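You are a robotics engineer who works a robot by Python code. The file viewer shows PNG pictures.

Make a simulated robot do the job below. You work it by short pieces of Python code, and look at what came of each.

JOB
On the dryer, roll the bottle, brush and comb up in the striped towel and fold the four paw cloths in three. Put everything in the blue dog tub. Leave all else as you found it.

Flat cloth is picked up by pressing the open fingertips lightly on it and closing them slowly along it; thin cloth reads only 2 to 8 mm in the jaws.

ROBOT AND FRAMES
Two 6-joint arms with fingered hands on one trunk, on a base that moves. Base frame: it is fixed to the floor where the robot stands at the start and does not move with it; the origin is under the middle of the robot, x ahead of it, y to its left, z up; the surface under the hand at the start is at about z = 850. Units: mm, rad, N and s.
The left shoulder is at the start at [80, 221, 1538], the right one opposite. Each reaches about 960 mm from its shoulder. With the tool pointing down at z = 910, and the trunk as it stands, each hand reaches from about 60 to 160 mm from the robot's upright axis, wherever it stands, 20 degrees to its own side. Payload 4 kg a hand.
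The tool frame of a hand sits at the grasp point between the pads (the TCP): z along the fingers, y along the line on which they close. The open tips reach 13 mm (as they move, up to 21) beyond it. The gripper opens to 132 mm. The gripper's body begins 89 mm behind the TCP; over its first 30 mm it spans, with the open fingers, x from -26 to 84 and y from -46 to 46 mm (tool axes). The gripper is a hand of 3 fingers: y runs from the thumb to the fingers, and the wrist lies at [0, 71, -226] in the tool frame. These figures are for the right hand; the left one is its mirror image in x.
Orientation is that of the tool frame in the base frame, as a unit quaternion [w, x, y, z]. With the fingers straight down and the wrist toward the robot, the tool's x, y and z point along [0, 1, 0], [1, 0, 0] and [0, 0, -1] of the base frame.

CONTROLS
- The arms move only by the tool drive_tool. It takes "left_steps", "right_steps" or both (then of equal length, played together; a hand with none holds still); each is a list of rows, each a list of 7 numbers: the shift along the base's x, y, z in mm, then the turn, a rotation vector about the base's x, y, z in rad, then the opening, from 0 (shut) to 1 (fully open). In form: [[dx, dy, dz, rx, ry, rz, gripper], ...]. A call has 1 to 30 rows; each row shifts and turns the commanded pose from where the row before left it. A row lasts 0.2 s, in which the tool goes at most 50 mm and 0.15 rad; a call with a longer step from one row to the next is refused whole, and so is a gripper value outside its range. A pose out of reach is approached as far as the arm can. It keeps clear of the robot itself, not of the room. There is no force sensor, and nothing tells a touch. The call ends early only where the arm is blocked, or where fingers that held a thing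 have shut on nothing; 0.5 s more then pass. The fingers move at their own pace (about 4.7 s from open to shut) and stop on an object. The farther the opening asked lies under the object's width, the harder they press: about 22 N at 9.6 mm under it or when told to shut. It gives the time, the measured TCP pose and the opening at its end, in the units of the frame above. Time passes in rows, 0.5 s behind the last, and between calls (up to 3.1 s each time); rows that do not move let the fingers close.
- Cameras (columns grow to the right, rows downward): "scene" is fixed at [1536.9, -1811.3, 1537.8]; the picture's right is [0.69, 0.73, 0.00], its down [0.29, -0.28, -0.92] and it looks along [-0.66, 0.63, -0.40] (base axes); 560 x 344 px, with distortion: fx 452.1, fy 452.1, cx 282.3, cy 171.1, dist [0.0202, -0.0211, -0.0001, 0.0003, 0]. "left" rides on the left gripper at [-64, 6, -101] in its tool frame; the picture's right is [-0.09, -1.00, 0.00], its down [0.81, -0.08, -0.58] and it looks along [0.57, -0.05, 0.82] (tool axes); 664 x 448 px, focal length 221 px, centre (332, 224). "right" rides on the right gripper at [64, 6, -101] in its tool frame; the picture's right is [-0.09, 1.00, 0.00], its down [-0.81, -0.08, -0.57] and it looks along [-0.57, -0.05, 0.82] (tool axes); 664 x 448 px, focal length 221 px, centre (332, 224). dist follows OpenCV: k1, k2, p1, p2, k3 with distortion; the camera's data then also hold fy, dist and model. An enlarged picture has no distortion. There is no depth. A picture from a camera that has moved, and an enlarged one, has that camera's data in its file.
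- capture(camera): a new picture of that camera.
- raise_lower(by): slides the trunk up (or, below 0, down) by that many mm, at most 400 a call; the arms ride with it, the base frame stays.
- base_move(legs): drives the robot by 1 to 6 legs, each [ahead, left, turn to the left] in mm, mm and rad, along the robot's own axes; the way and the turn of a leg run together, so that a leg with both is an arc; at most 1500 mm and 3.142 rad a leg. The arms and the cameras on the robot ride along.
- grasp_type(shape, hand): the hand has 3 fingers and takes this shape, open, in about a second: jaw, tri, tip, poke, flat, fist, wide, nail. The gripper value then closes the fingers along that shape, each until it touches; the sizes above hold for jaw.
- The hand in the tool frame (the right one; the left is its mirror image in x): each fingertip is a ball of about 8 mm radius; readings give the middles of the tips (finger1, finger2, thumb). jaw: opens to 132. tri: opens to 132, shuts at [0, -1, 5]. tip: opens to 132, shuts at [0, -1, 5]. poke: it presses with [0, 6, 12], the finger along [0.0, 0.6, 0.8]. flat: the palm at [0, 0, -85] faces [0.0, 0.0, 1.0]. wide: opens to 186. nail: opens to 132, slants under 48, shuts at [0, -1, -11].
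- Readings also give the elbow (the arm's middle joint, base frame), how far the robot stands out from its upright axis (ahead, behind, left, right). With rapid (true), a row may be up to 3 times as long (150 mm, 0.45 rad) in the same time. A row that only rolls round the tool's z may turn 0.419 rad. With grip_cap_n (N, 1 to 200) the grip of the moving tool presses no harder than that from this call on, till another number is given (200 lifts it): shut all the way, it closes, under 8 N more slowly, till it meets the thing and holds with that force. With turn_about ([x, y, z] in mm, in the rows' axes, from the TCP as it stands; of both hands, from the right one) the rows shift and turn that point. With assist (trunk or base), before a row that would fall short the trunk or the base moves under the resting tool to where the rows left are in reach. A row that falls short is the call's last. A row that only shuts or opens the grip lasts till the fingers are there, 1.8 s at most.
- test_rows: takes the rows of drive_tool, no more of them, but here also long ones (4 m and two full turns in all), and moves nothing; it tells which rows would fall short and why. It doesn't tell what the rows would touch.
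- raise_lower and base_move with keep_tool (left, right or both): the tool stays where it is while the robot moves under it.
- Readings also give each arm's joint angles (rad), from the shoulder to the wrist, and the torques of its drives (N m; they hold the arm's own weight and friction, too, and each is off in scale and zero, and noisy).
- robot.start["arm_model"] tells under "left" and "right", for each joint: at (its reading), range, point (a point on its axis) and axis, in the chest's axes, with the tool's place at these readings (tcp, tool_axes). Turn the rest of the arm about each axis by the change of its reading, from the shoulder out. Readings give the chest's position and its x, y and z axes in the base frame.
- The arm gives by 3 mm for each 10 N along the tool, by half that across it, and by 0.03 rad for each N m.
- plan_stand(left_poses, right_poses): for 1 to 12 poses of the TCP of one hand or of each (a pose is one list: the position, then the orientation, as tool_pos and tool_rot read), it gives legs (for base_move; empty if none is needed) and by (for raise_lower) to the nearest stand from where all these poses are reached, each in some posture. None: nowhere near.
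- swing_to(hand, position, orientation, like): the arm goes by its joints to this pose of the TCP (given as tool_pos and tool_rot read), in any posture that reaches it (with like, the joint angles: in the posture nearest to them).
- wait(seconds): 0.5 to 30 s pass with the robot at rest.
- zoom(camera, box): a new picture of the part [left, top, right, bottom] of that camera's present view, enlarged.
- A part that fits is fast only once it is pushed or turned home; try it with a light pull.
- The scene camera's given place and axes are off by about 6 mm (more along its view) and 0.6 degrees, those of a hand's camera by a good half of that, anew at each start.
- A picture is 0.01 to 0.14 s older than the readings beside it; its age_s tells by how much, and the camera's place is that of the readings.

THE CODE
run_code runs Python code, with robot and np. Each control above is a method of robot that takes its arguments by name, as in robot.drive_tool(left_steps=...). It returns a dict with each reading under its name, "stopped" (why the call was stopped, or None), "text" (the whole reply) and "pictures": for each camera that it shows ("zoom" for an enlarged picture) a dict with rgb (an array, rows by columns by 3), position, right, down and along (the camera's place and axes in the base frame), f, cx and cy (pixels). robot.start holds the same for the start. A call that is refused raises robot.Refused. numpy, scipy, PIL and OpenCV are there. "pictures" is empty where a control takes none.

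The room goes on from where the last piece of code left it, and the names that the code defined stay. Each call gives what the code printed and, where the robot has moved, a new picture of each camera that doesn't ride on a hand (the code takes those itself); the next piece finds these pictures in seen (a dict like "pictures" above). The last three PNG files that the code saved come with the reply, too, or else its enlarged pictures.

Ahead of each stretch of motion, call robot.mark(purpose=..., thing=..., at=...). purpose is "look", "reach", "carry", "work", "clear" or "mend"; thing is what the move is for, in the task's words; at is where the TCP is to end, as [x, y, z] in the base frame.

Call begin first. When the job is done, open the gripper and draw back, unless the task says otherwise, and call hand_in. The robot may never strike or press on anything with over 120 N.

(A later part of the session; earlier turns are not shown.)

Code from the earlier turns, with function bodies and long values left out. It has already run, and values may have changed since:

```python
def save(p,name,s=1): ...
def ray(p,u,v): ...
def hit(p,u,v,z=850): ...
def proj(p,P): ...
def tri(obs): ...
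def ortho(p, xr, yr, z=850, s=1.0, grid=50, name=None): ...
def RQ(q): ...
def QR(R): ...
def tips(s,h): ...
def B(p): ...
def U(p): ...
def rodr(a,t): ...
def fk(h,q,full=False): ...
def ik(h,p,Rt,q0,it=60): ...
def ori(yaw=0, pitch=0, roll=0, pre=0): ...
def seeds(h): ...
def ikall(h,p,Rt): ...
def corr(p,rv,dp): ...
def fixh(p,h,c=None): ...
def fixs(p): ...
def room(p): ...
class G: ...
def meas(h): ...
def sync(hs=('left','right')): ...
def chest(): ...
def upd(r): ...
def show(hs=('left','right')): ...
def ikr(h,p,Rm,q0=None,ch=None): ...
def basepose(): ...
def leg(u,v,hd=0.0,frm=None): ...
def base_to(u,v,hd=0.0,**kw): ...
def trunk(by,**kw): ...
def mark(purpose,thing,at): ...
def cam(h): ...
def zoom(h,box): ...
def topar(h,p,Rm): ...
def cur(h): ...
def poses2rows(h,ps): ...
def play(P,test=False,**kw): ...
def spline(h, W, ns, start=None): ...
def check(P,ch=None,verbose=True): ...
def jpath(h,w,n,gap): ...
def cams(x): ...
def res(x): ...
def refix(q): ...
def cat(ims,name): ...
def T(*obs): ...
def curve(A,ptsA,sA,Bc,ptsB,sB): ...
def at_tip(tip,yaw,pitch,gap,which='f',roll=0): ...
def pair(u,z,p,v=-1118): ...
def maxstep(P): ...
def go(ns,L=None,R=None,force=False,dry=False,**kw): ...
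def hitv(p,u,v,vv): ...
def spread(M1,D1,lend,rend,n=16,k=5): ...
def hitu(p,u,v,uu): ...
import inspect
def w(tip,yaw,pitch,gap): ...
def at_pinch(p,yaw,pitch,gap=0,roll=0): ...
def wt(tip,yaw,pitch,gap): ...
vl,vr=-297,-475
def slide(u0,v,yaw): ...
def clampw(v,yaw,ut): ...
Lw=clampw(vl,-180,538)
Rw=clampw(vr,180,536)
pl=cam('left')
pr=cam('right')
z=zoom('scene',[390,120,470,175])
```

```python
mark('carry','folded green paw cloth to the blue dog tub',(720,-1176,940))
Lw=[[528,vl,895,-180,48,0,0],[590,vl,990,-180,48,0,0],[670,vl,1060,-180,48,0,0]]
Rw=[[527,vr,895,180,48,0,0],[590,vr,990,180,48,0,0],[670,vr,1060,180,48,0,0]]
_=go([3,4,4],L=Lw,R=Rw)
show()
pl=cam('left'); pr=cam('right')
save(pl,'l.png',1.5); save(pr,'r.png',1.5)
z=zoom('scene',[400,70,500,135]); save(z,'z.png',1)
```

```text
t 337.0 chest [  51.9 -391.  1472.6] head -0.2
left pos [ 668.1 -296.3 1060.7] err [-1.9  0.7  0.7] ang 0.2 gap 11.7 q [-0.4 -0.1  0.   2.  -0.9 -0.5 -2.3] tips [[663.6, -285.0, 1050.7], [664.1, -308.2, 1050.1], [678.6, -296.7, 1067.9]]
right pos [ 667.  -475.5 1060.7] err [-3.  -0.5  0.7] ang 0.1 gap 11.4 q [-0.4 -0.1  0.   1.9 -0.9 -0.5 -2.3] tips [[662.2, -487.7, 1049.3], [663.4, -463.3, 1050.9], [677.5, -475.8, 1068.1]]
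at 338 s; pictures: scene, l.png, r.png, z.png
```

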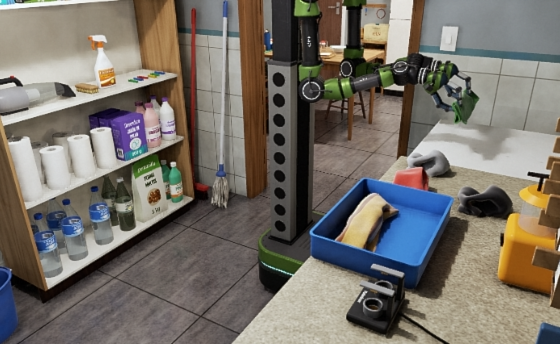

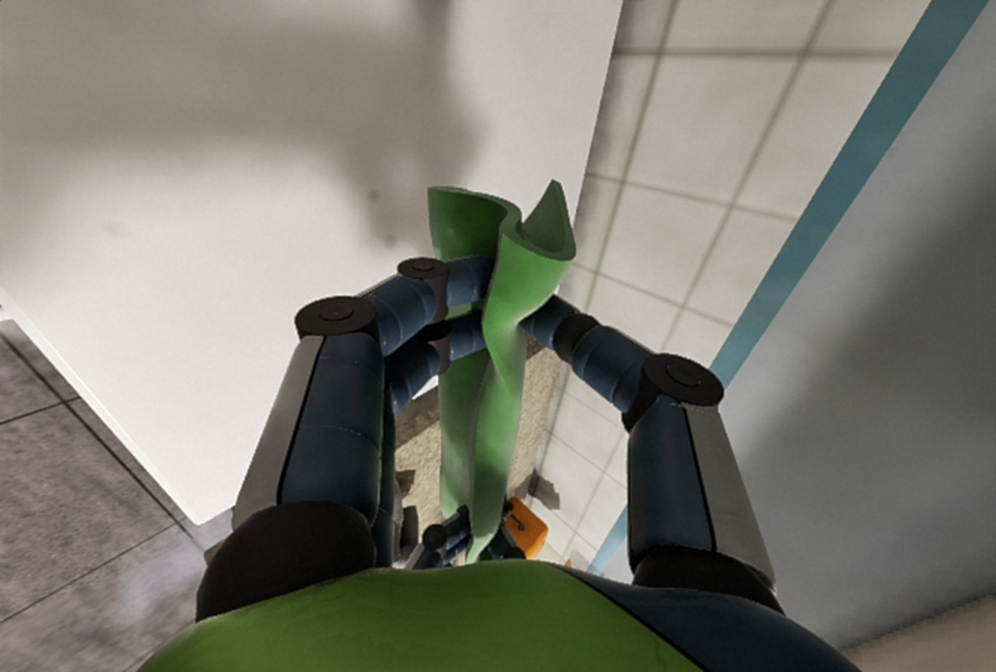

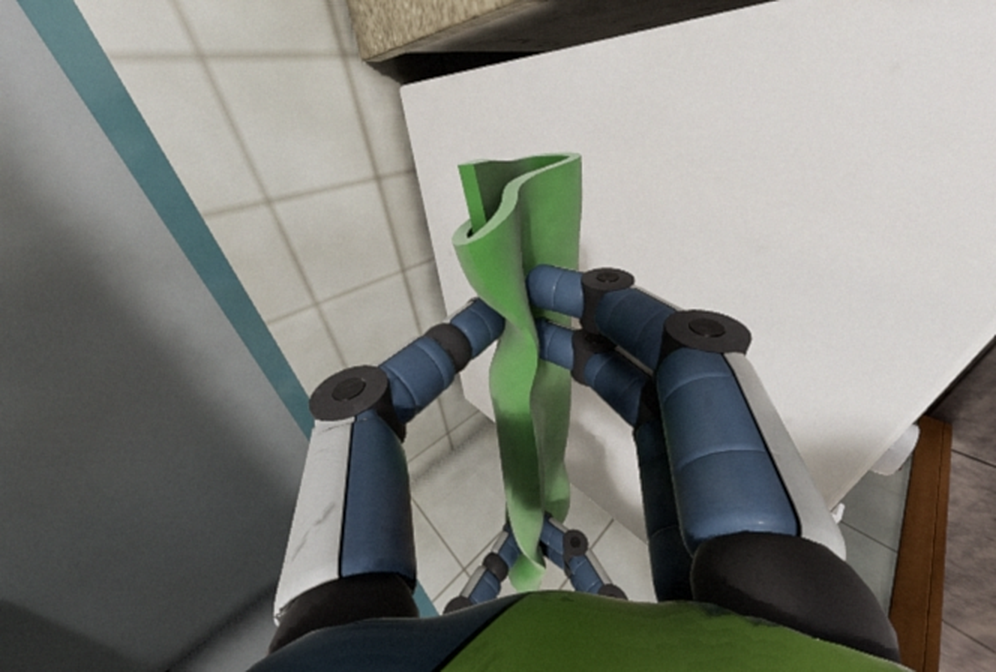

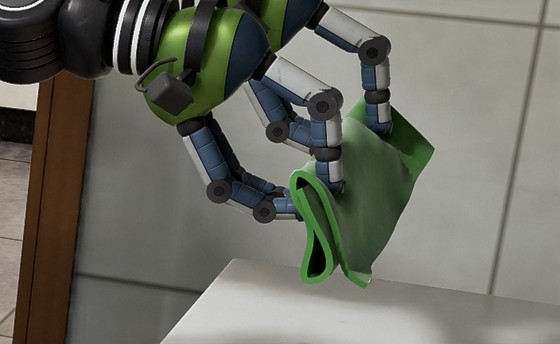

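```python
print(basepose())
base_to(100,-1179,0.0)
show()
pl=cam('left'); pr=cam('right')
save(pl,'l.png',1.5); save(pr,'r.png',1.5)
z=zoom('scene',[300,110,480,290]); save(z,'z.png',1)
```

```text
[  47.7 -391.    -0. ]
t 342.3 chest [  104.6 -1208.9  1472.6] head 0.2
left pos [  719.8 -1110.1  1060.6] err [0. 0. 0.] ang 0.0 gap 11.7 q [-0.4 -0.1  0.   2.  -0.9 -0.5 -2.3] tips [[715.3, -1098.8, 1050.6], [716.0, -1122.0, 1050.0], [730.3, -1110.4, 1067.8]]
right pos [  720.6 -1288.6  1060.7] err [0. 0. 0.] ang 0.0 gap 11.4 q [-0.4 -0.1  0.   1.9 -0.9 -0.5 -2.3] tips [[715.8, -1300.9, 1049.3], [716.9, -1276.4, 1050.9], [731.0, -1288.8, 1068.1]]
at 342 s; pictures: scene, l.png, r.png, z.png
```

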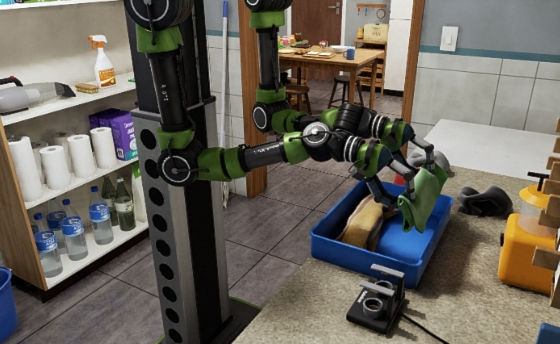

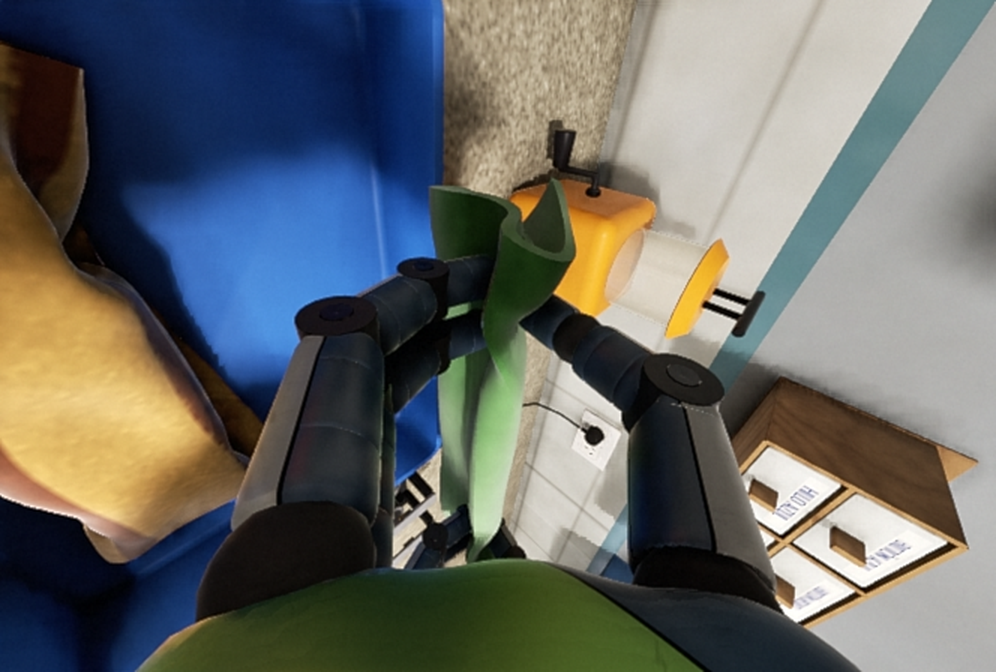

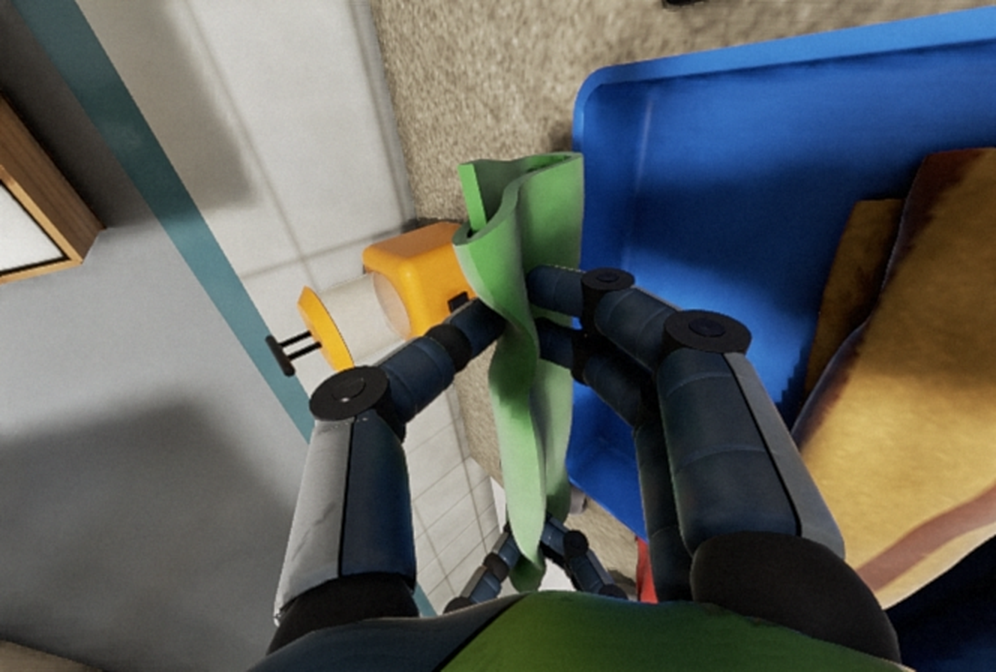

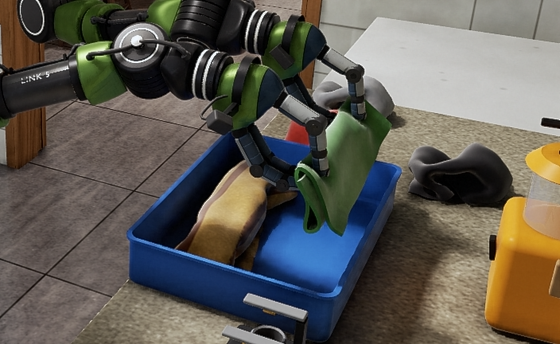

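```python
a=ortho(pl,(500,820),(-1400,-960),z=888,s=1.5,grid=40)
b=ortho(pr,(500,820),(-1400,-960),z=888,s=1.5,grid=40)
cat([a,b],'o.png')
print('far fold R',T((pr,580,156,1.5),(z,312,232,1)))
print('flap R',T((pr,462,165,1.5),(z,341,235,1)))
print('near fold R',T((pr,458,240,1.5),(z,299,166,1)))
print('rim corner',T((pr,590,80,1.5),(z,335,294,1)))
for x,y in [(445,20),(443,200),(440,440)]: print(np.round(hit(pl,x/1.5,y/1.5,950)))
```

```text
far fold R [  737.9 -1331.5  1007.7     3.5]
flap R [  777.3 -1335.9  1026.8     7. ]
near fold R [  715.7 -1325.4  1084.7     1.3]
rim corner [  775.9 -1356.6   951.7     4.7]
[  781. -1015.   950.]
[  780. -1101.   950.]
[  778. -1343.   950.]
at 342 s; pictures: o.png
```

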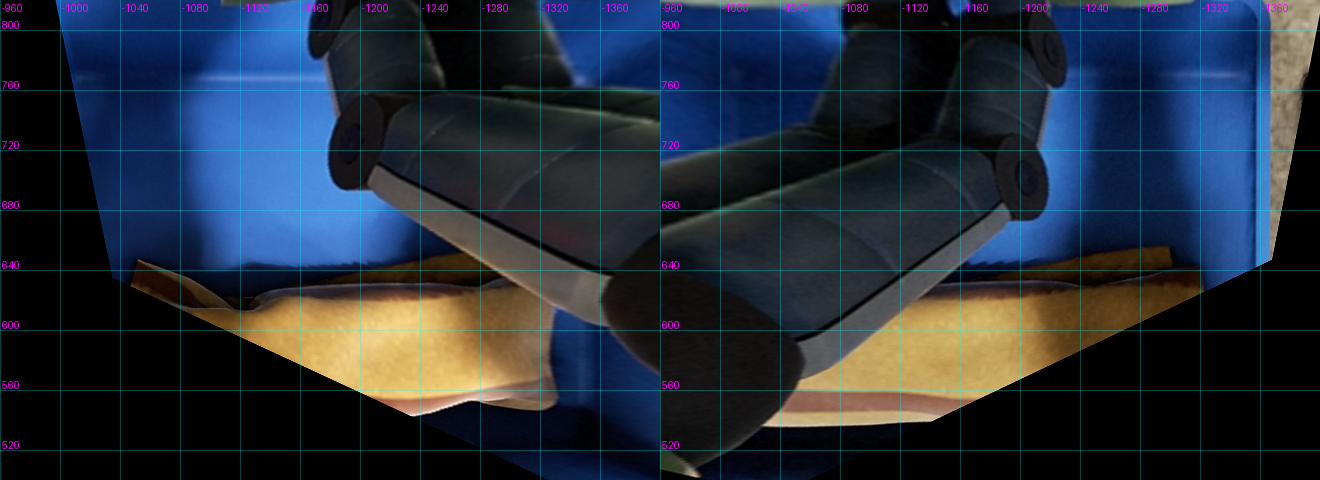

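```python
a,b=-1087,-1265.5
pth=[(718,1000,46),(718,944,42),(703,931,36),(693,921,28)]
Lw=[[u+2,a,z_,-180,p,0,0] for u,z_,p in pth]
Rw=[[u+2,b,z_,180,p,0,0] for u,z_,p in pth]
_=go([3,4,2,2],L=Lw,R=Rw)
show()
pl=cam('left'); pr=cam('right')
save(pl,'l.png',1.5); save(pr,'r.png',1.5)
z=zoom('scene',[320,160,460,270]); save(z,'z.png',1)
```

```text
t 345.1 chest [  104.7 -1210.4  1472.6] head 0.2
left pos [  695.3 -1087.8   921.2] err [ 0.3 -0.8  0.2] ang 0.2 gap 11.2 q [-0.3 -0.1  0.   1.7 -0.5 -0.5 -2.6] tips [[686.5, -1075.0, 912.5], [688.0, -1099.7, 912.6], [706.2, -1088.1, 924.5]]
right pos [  694.4 -1266.5   920.8] err [-0.6 -1.  -0.2] ang 0.3 gap 10.8 q [-0.4 -0.   0.   1.7 -0.7 -0.6 -2.3] tips [[685.3, -1278.6, 911.3], [686.9, -1253.9, 911.7], [704.3, -1266.1, 923.9]]
at 345 s; pictures: scene, l.png, r.png, z.png
```

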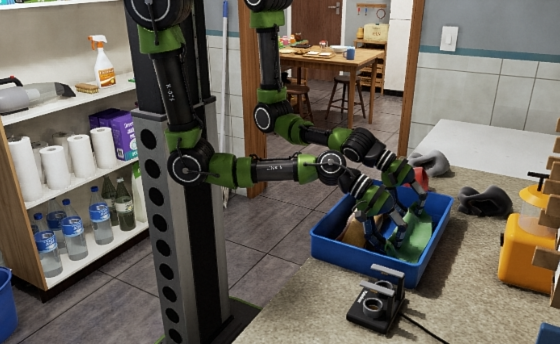

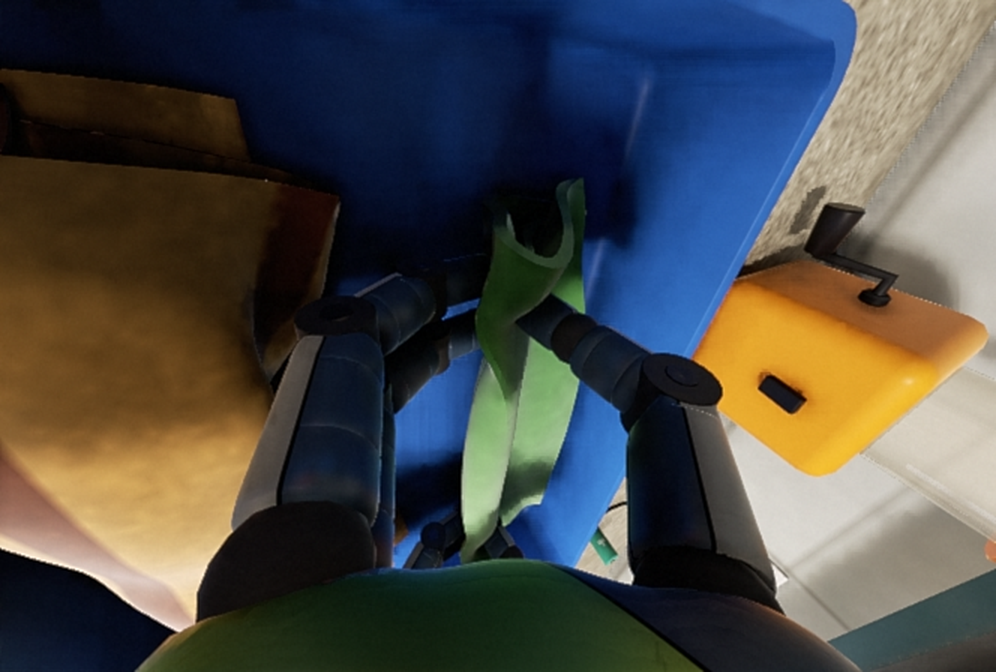

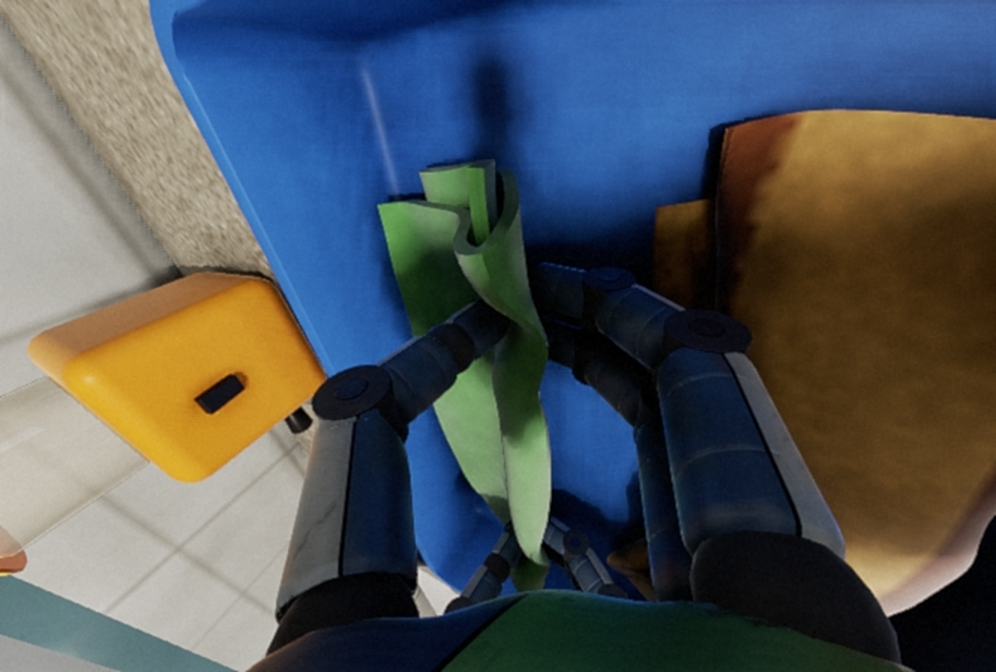

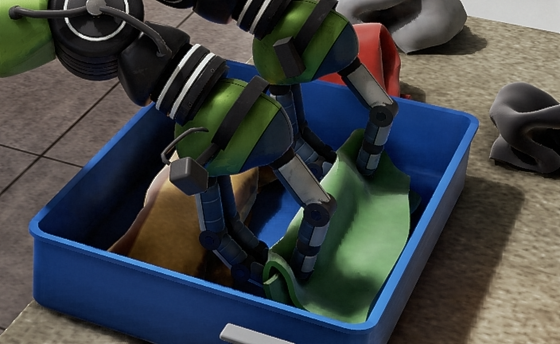

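```python
mark('clear','folded green paw cloth in the tub',(680,-1176,1010))
def rel(v,yaw):
    return [w((676,v,911),yaw,22,22), w((657,v,918),yaw,12,34), w((649,v,945),yaw,8,40), w((645,v,1000),yaw,8,44)]
_=go([4,3,2,3],L=rel(a,-180),R=rel(b,180))
show()
pl=cam('left'); pr=cam('right')
save(pl,'l.png',1.5); save(pr,'r.png',1.5)
z=zoom('scene',[320,160,460,270]); save(z,'z.png',1)
```

```text
t 348.3 chest [  105.3 -1210.4  1472.6] head 0.2
left pos [  674.1 -1088.   1009.8] err [ 0.1 -1.   0.7] ang 0.4 gap 42.9 q [-0.3  0.1  0.   1.9 -0.2 -1.2 -2.9] tips [[644.6, -1076.1, 1000.7], [646.1, -1100.2, 1000.0], [704.7, -1087.8, 1010.2]]
right pos [  673.8 -1266.3  1009.2] err [-0.2 -0.8  0.1] ang 0.3 gap 42.2 q [-0.4  0.2  0.   1.9 -0.3 -1.2 -2.8] tips [[644.6, -1278.1, 1000.2], [644.7, -1254.8, 999.1], [705.1, -1266.2, 1009.6]]
at 348 s; pictures: scene, l.png, r.png, z.png
```

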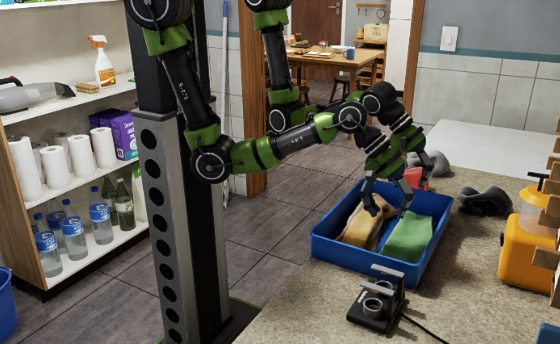

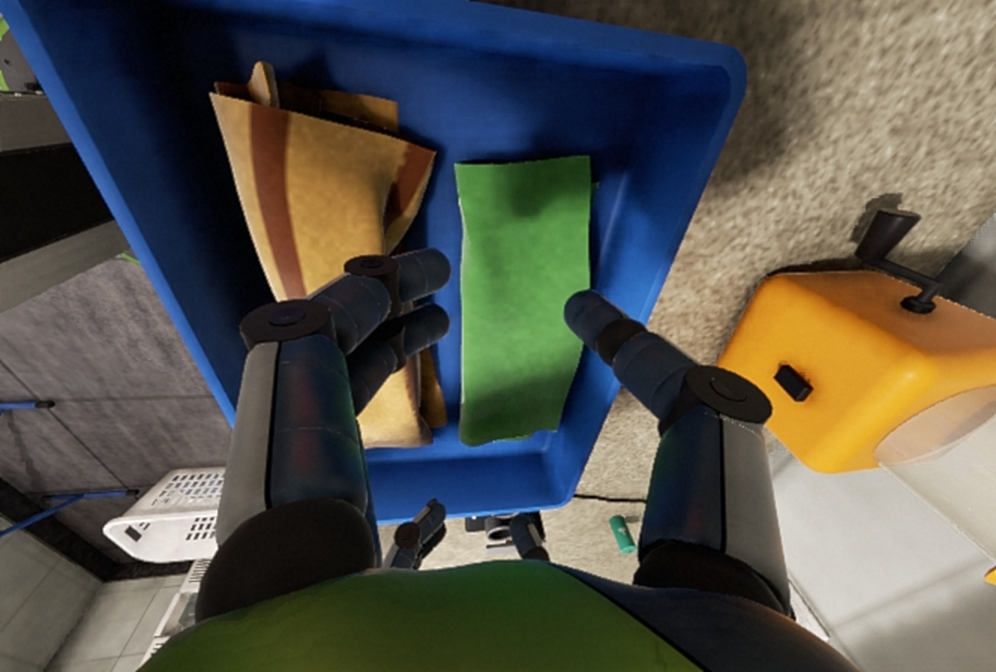

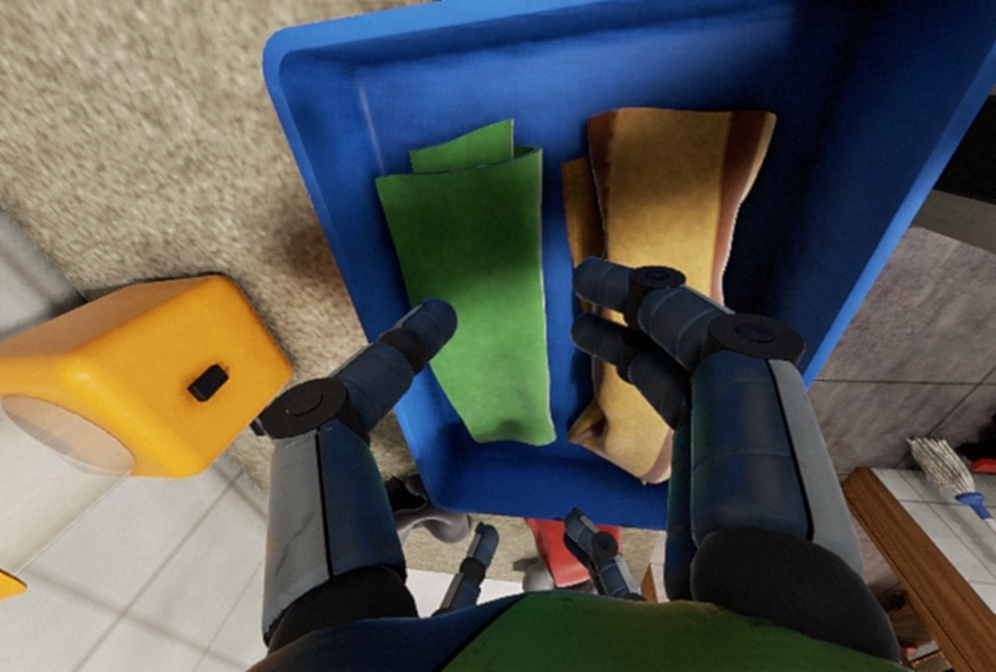

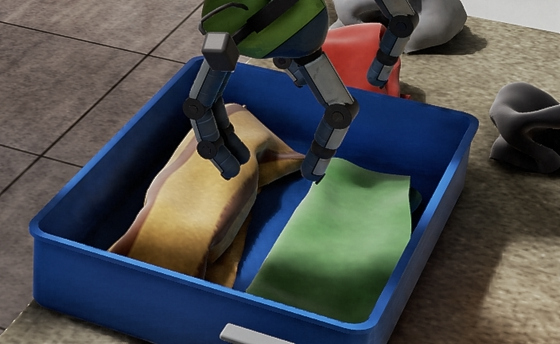

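```python
z1=zoom('left',[120,20,310,150]); save(z1,'z1.png',1)
a_=ortho(pl,(500,800),(-1380,-980),z=905,s=1.5,grid=40)
b_=ortho(pr,(500,800),(-1380,-980),z=905,s=1.5,grid=40)
cat([a_,b_],'o.png')
z2=zoom('right',[250,300,440,410]); save(z2,'z2.png',1)
```

```text
at 348 s; pictures: z1.png, o.png, z2.png
```

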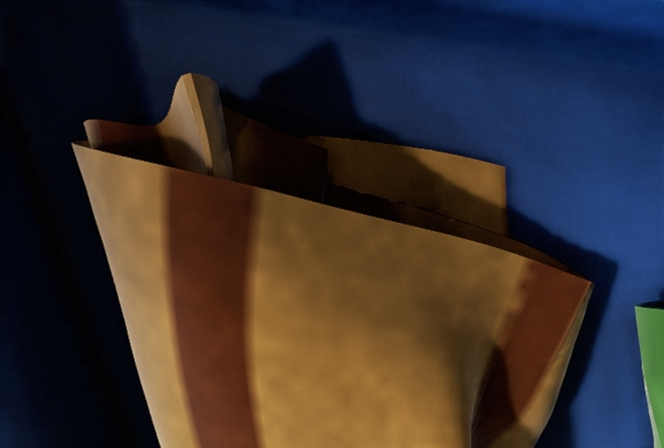

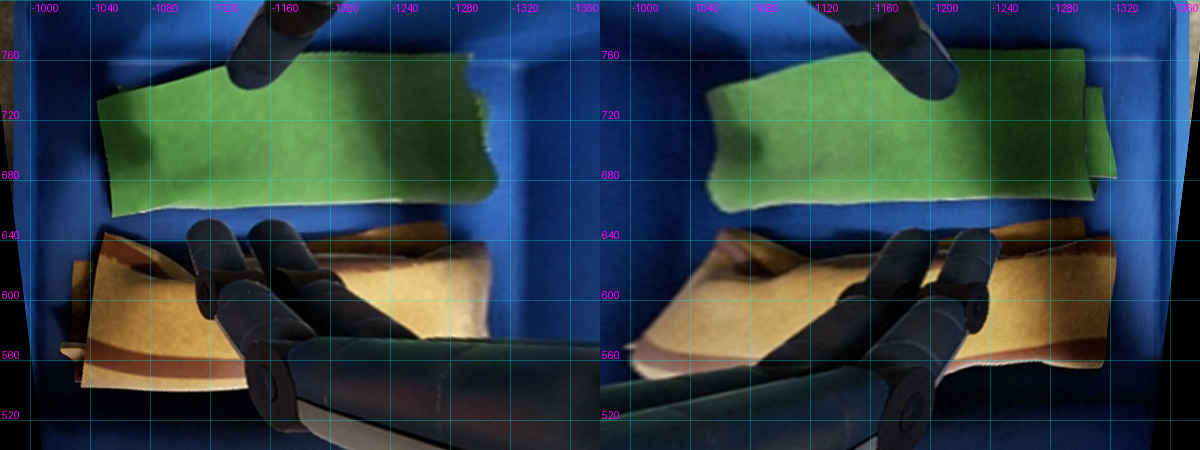

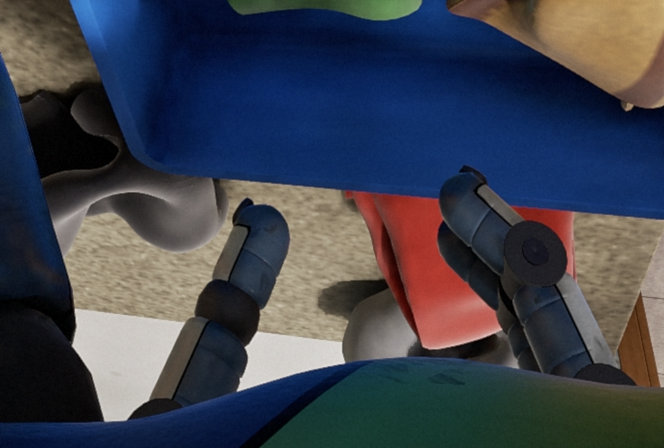

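```python
zs=zoom('scene',[380,140,460,200]); save(zs,'z.png',1.6)
zs2=zoom('scene',[445,170,525,230]); save(zs2,'z2.png',1.6)
print(np.round(proj(zs,(685,-937,914))*1.6) if True else '')
import os; print([f for f in os.listdir('.')][:100])
```

```text
[478. 484.]
['now.json', 'or.png', '.link', 'r.png', 'ol.png', '.new', 'a.png', '.mark', 'c.png', '.shown', 'z1.png', 'l.png', 'z.png', 'printed.txt', 'pics', 'z2.png', 'o.png', 'b.png']
at 348 s; pictures: z.png, z2.png
```

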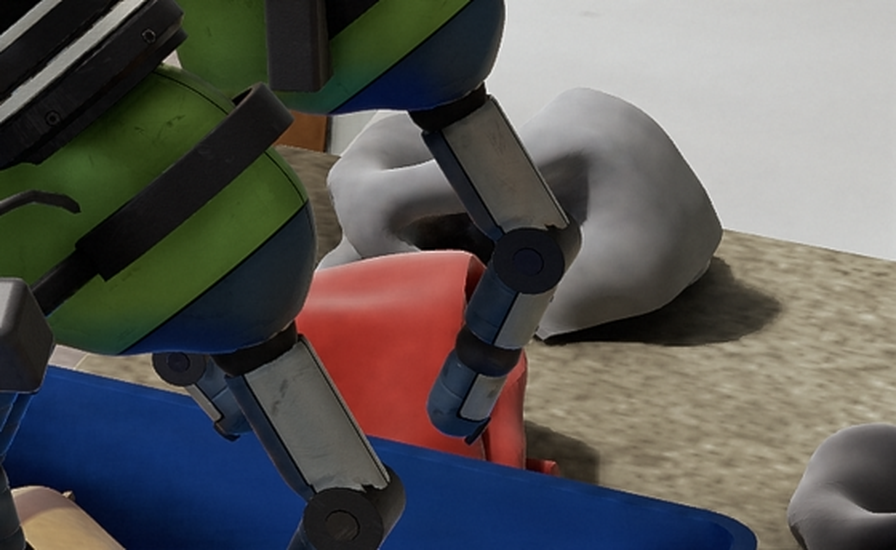

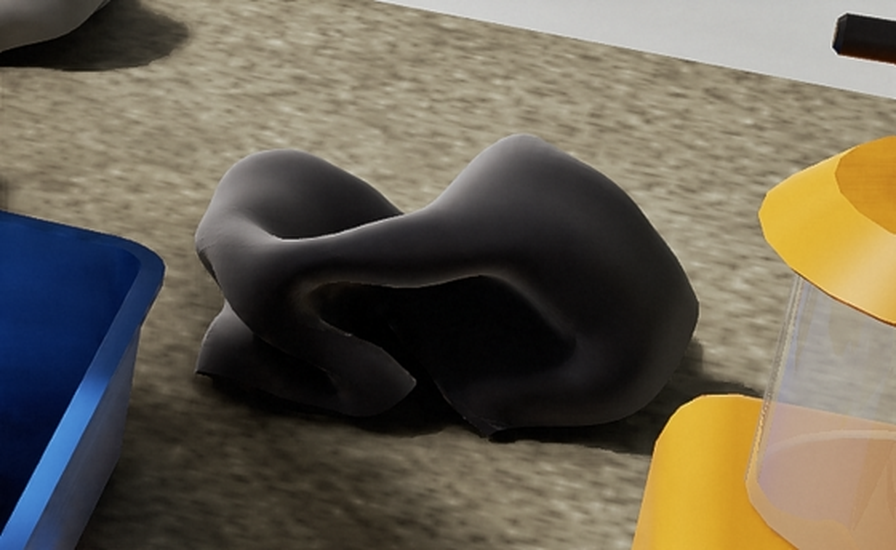

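```python
mark('reach','red paw cloth',(680,-890,1010))
base_to(110,-1010,0.0)
show()
pl=cam('left'); pr=cam('right')
save(pl,'l.png',1.5); save(pr,'r.png',1.5)
```

```text
t 350.4 chest [  114.  -1013.9  1472.6] head 0.1
left pos [ 682.9 -892.8 1009.3] err [0. 0. 0.] ang 0.0 gap 42.9 q [-0.3  0.1  0.   1.9 -0.2 -1.2 -2.9] tips [[653.4, -880.9, 1000.3], [654.9, -905.0, 999.6], [713.5, -892.7, 1009.6]]
right pos [  682.6 -1071.5  1009.3] err [0. 0. 0.] ang 0.0 gap 42.2 q [-0.4  0.2  0.   1.9 -0.3 -1.2 -2.8] tips [[653.4, -1083.3, 1000.3], [653.5, -1060.0, 999.2], [713.9, -1071.4, 1009.7]]
at 350 s; pictures: scene, l.png, r.png
```

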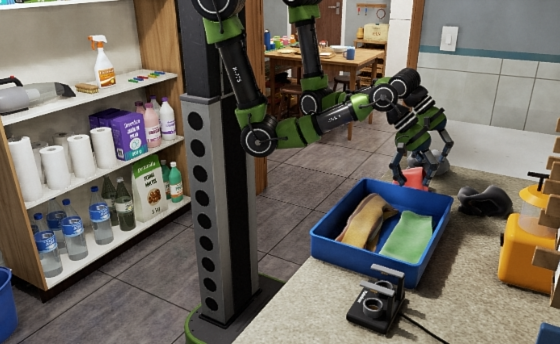

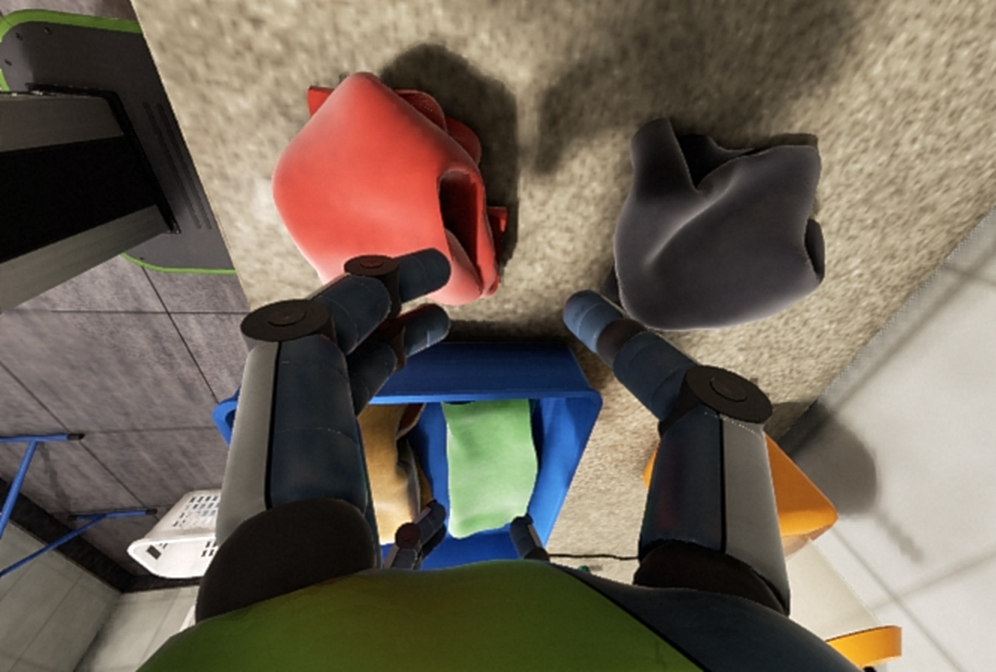

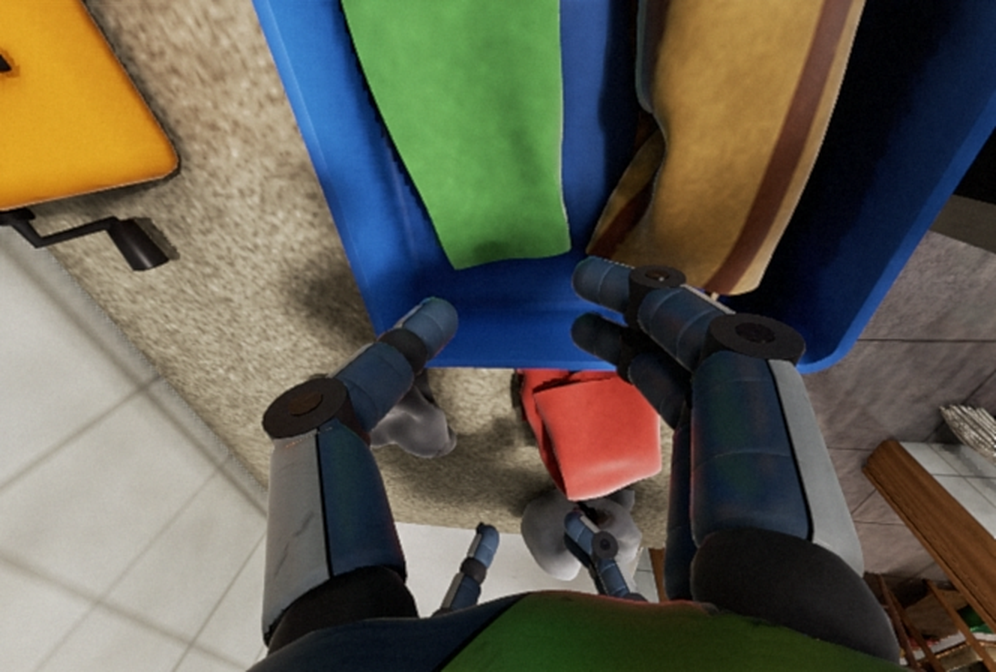

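```python
zl=zoom('left',[170,35,380,215]); save(zl,'z1.png',1.6)
zr=zoom('right',[325,235,460,340]); save(zr,'z2.png',1.6)
zs=zoom('scene',[385,150,445,200]); save(zs,'z.png',2)
print(zl['rgb'].shape,zr['rgb'].shape,zs['rgb'].shape)
```

```text
(448, 664, 3) (448, 664, 3) (344, 560, 3)
at 350 s; pictures: z1.png, z2.png, z.png
```

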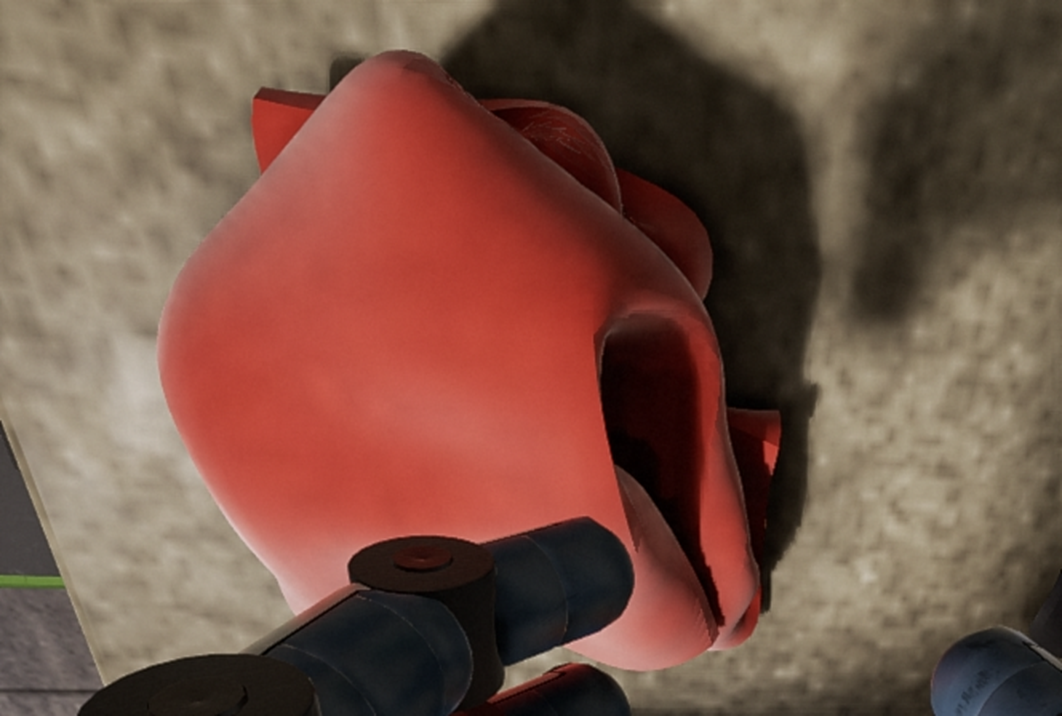

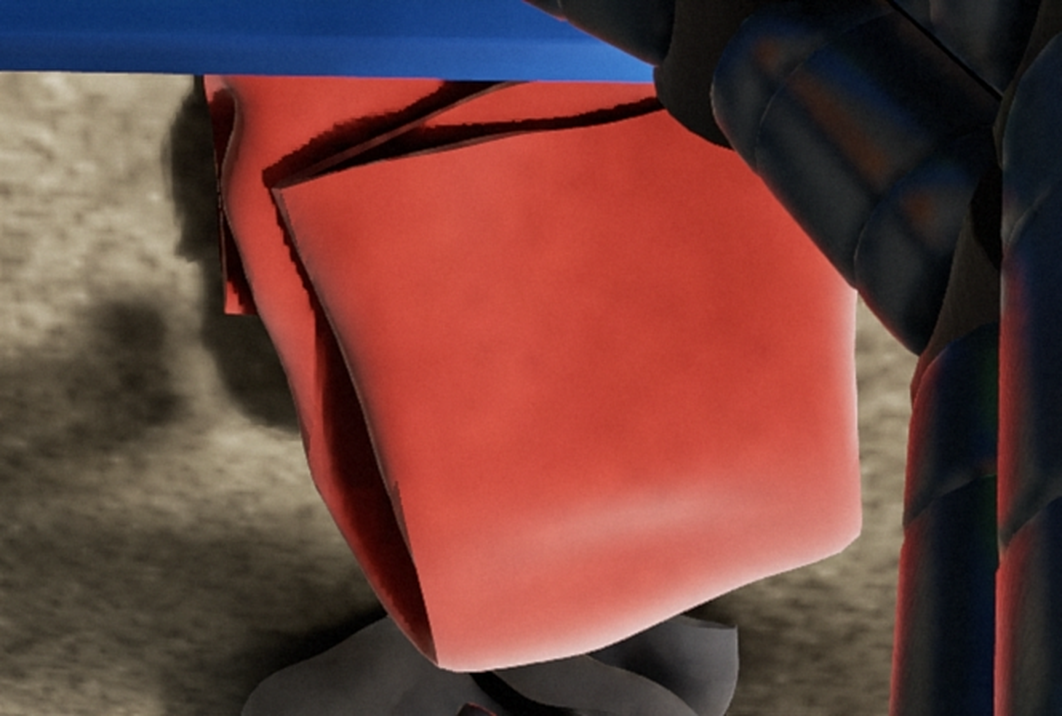

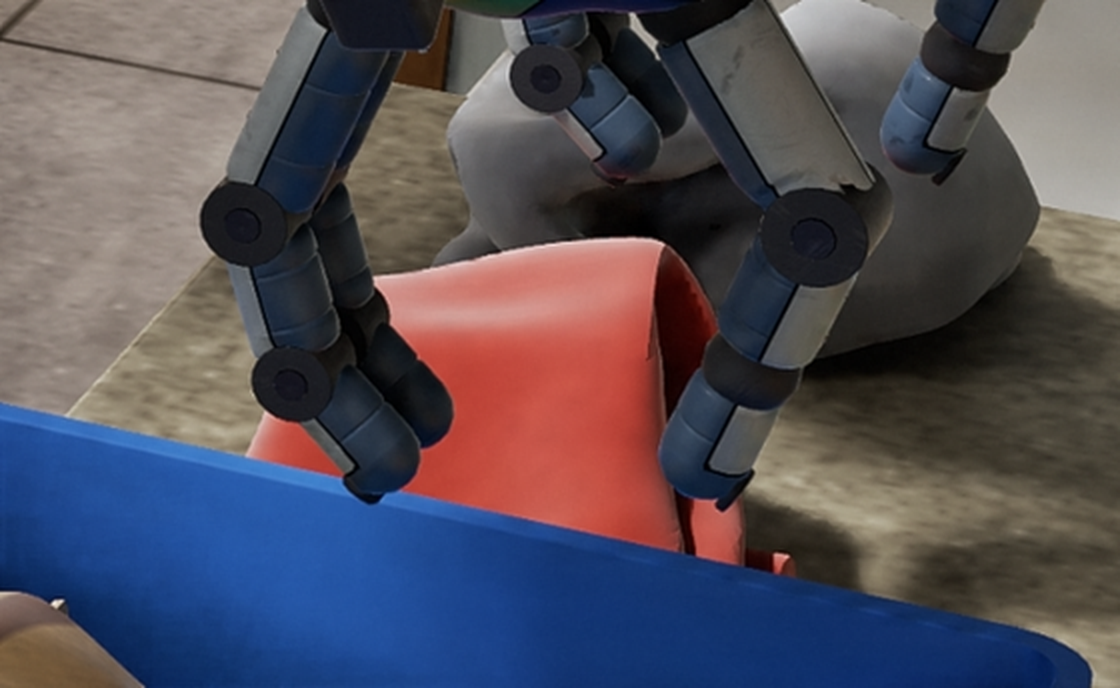

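```python
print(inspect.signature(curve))
er=[(275,188),(295,245),(325,310),(360,385),(392,470),(410,560),(436,660)]
es=[(686,553),(675,500),(665,450),(662,400),(657,340),(655,290),(664,250)]
el=[(645,600),(635,550),(620,490),(605,420),(596,370),(602,335),(620,312)]
try:
    print(np.round(curve(zr,er,1.6,zs,es,2),0))
except Exception as e: print(e)
try:
    print(np.round(curve(zr,er,1.6,zl,el,1.6),0))
except Exception as e: print(e)
print('far corner',T((zl,780,412,1.6),(zr,224,314,1.6)))
for zz in (885,895,905): print('nearleft',np.round(hit(zl,256/1.6,92/1.6,zz)))
print('lower rim', np.round(curve(zr,[(228,215),(262,320),(300,430),(330,510),(380,600)],1.6,zl,[(755,600),(742,520),(724,430),(715,350),(690,300),(650,300)],1.6),0))
```

```text
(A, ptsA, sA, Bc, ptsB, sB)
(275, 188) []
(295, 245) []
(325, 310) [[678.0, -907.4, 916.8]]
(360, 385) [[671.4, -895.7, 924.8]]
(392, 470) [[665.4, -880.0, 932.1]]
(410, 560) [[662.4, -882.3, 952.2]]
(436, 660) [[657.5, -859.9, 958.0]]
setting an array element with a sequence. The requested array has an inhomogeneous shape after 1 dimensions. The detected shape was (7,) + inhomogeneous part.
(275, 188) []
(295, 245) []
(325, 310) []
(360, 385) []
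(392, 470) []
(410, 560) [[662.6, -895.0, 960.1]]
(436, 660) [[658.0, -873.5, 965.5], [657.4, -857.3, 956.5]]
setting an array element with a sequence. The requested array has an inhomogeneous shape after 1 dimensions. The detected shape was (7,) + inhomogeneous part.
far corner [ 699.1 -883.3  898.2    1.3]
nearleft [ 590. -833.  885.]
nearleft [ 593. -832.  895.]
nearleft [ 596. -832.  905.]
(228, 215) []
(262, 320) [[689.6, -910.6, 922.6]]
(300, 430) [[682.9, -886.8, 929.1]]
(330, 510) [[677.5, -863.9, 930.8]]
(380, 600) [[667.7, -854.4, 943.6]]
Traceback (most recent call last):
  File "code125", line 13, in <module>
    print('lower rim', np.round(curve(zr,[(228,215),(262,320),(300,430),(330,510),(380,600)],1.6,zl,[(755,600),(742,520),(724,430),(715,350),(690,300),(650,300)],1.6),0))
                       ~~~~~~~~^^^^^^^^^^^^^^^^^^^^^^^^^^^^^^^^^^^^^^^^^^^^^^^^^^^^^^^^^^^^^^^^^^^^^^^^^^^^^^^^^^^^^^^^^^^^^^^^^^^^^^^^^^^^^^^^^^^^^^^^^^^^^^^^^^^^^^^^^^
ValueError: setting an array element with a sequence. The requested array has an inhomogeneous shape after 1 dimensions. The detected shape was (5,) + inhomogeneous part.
at 350 s; pictures: none, as the robot has not moved
```

```python
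_=curve(zs,es,2,zl,[(660,660)]+el,1.6)
print('corner rays')
for zz in (900,910,920,930): print(np.round(hit(zr,275/1.6,188/1.6,zz)), np.round(proj(zs,hit(zr,275/1.6,188/1.6,zz))*2), np.round(proj(zl,hit(zr,275/1.6,188/1.6,zz))*1.6))
print('bottom edge')
for px in [(400,157),(530,130),(660,110)]:
    print([np.round(hitv(zr,px[0]/1.6,px[1]/1.6,vv)) for vv in (-930,-940)])
print('edge on rays')
for px in er:
    print(px,[ (np.round(hit(zr,px[0]/1.6,px[1]/1.6,zz)).tolist(), np.round(proj(zl,hit(zr,px[0]/1.6,px[1]/1.6,zz))*1.6).tolist()) for zz in (925,940,955)])
```

```text
(686, 553) []
(675, 500) []
(665, 450) []
(662, 400) []
(657, 340) [[658.5, -859.6, 936.2]]
(655, 290) [[656.6, -859.7, 948.3]]
(664, 250) [[657.0, -857.5, 957.5]]
corner rays
[ 688. -923.  900.] [696. 622.] [727. 568.]
[ 687. -933.  910.] [686. 599.] [724. 621.]
[ 686. -943.  920.] [675. 576.] [722. 675.]
[ 685. -953.  930.] [663. 552.] [720. 729.]
bottom edge
[array([ 664., -930.,  898.]), array([ 664., -940.,  908.])]
[array([ 639., -930.,  890.]), array([ 640., -940.,  900.])]
[array([ 614., -930.,  883.]), array([ 617., -940.,  894.])]
edge on rays
(275, 188) [([686.0, -948.0, 925.0], [721.0, 702.0]), ([684.0, -963.0, 940.0], [717.0, 785.0]), ([683.0, -978.0, 955.0], [713.0, 871.0])]
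(295, 245) [([683.0, -934.0, 925.0], [713.0, 653.0]), ([681.0, -950.0, 940.0], [709.0, 743.0]), ([680.0, -966.0, 955.0], [706.0, 835.0])]
(325, 310) [([678.0, -917.0, 925.0], [696.0, 589.0]), ([677.0, -935.0, 940.0], [694.0, 687.0]), ([676.0, -952.0, 955.0], [692.0, 788.0])]
(360, 385) [([671.0, -896.0, 925.0], [673.0, 499.0]), ([671.0, -915.0, 940.0], [673.0, 611.0]), ([671.0, -935.0, 955.0], [672.0, 724.0])]
(392, 470) [([665.0, -870.0, 925.0], [648.0, 370.0]), ([665.0, -891.0, 940.0], [649.0, 501.0]), ([666.0, -913.0, 955.0], [650.0, 633.0])]
(410, 560) [([661.0, -839.0, 925.0], [630.0, 184.0]), ([662.0, -863.0, 940.0], [633.0, 347.0]), ([662.0, -887.0, 955.0], [636.0, 506.0])]
(436, 660) [([655.0, -801.0, 925.0], [591.0, -121.0]), ([656.0, -828.0, 940.0], [599.0, 99.0]), ([657.0, -855.0, 955.0], [606.0, 308.0])]
at 350 s; pictures: none, as the robot has not moved
```

```python
mark('reach','red paw cloth, top edge',(650,-878,957))
Lw=[wt((700,-882,975),-180,-16,40), wt((680,-878,944),-180,-30,38)]
_=go([3,3],L=Lw)
show(['left'])
pl=cam('left'); save(pl,'l.png',1.5)
zr=zoom('right',[305,235,480,370]); save(zr,'z2.png',1.6)
zs=zoom('scene',[385,140,455,200]); save(zs,'z.png',1.5)
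```

```text
t 352.4 chest [  114.6 -1016.   1472.6] head 0.1
left pos [ 658.6 -879.7  961.4] err [ 0.4 -1.7  0.2] ang 0.2 gap 38.1 q [-0.2  0.4  0.   1.4 -0.  -1.7 -3. ] tips [[631.2, -867.6, 971.7], [633.0, -892.3, 970.0], [682.3, -879.5, 943.3]]
at 352 s; pictures: scene, l.png, z2.png, z.png
```

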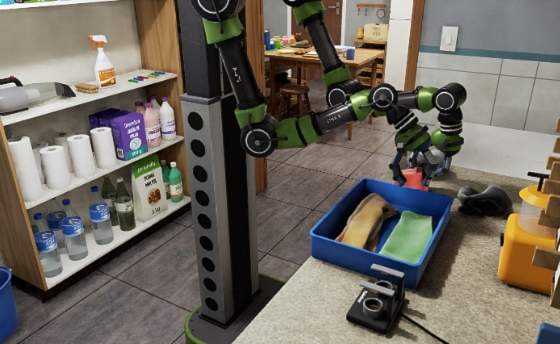

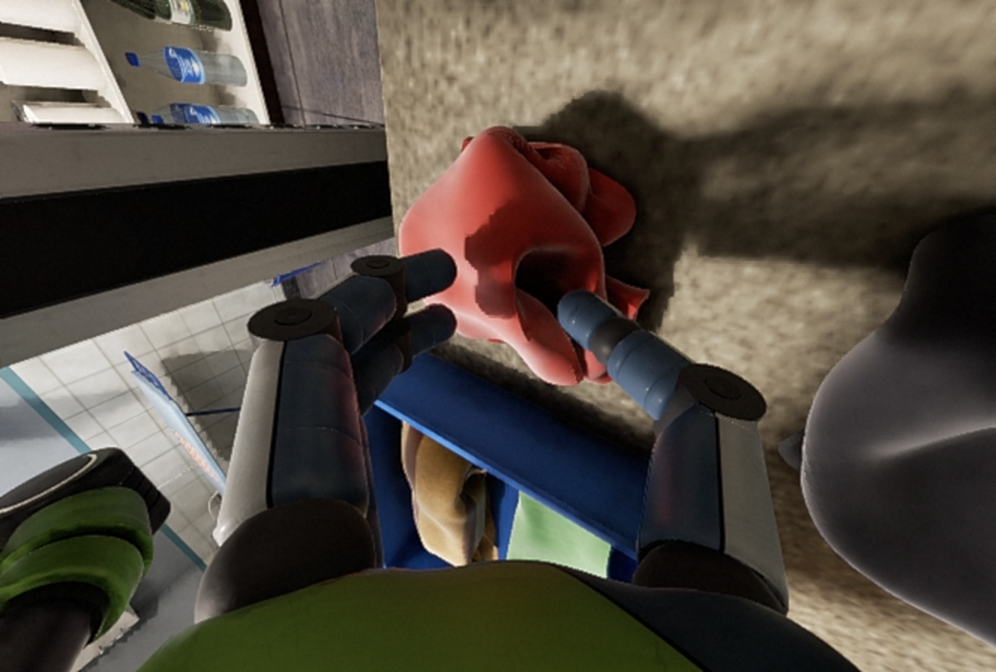

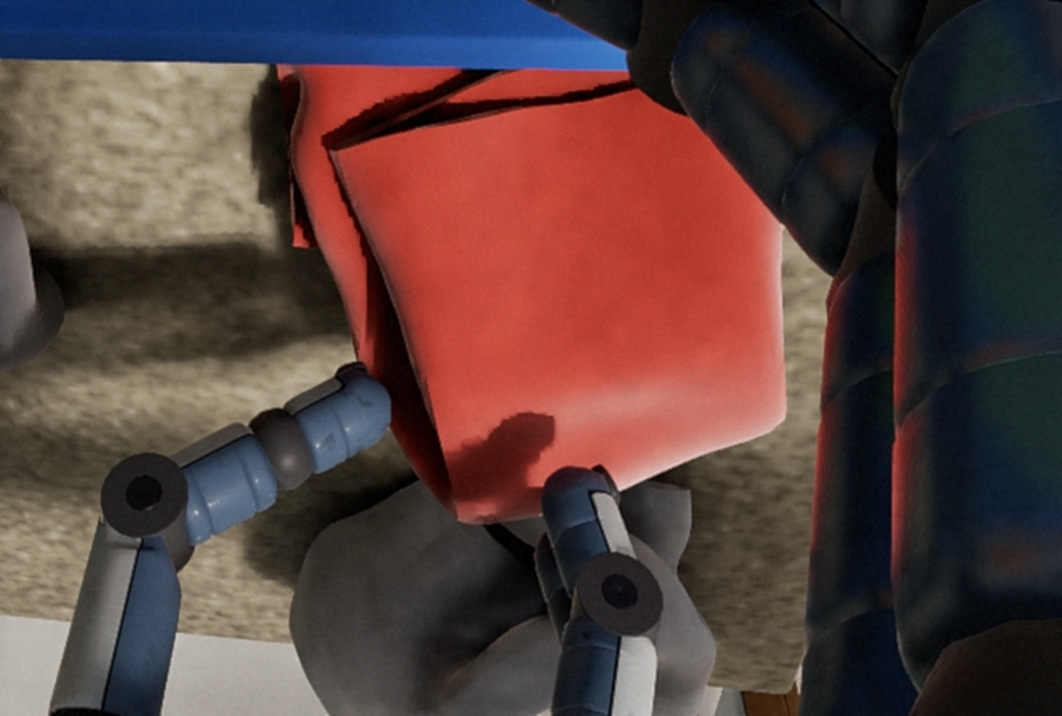

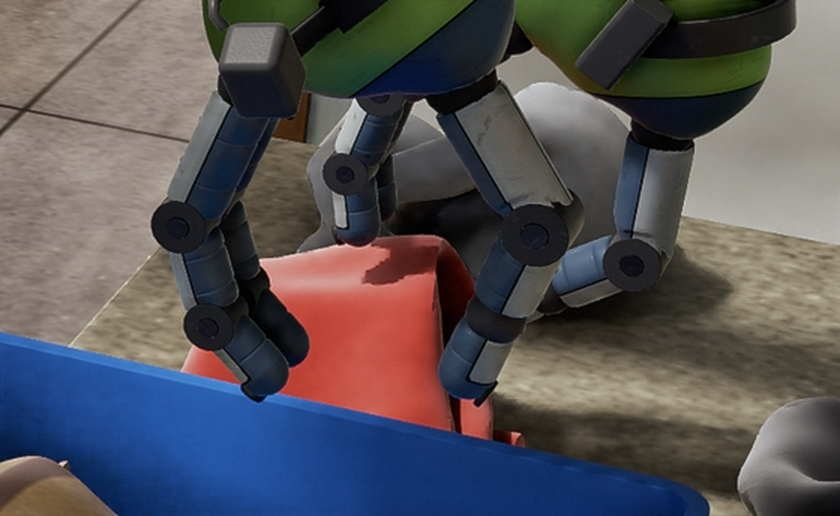

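```python
Lw=[wt((664,-871,941),-180,-34,32), wt((650,-871,944),-180,-36,18), at_pinch((640,-871,957),-180,-36,0), at_pinch((640,-871,957),-180,-36,0)]
_=go([2,3,4,2],L=Lw,grip_cap_n=12)
show(['left'])
pl=cam('left'); save(pl,'l.png',1.5)
zr=zoom('right',[305,235,480,370]); save(zr,'z2.png',1.2)
```

```text
t 355.6 chest [  114.5 -1016.1  1472.6] head 0.1
left pos [ 642.9 -872.3  961.2] err [-0.  -1.3  0.2] ang 0.2 gap 11.7 q [-0.1  0.4  0.   1.4 -0.  -1.7 -3. ] tips [[632.9, -860.3, 965.2], [633.1, -884.2, 963.6], [650.4, -872.7, 953.4]]
at 356 s; pictures: scene, l.png, z2.png
```

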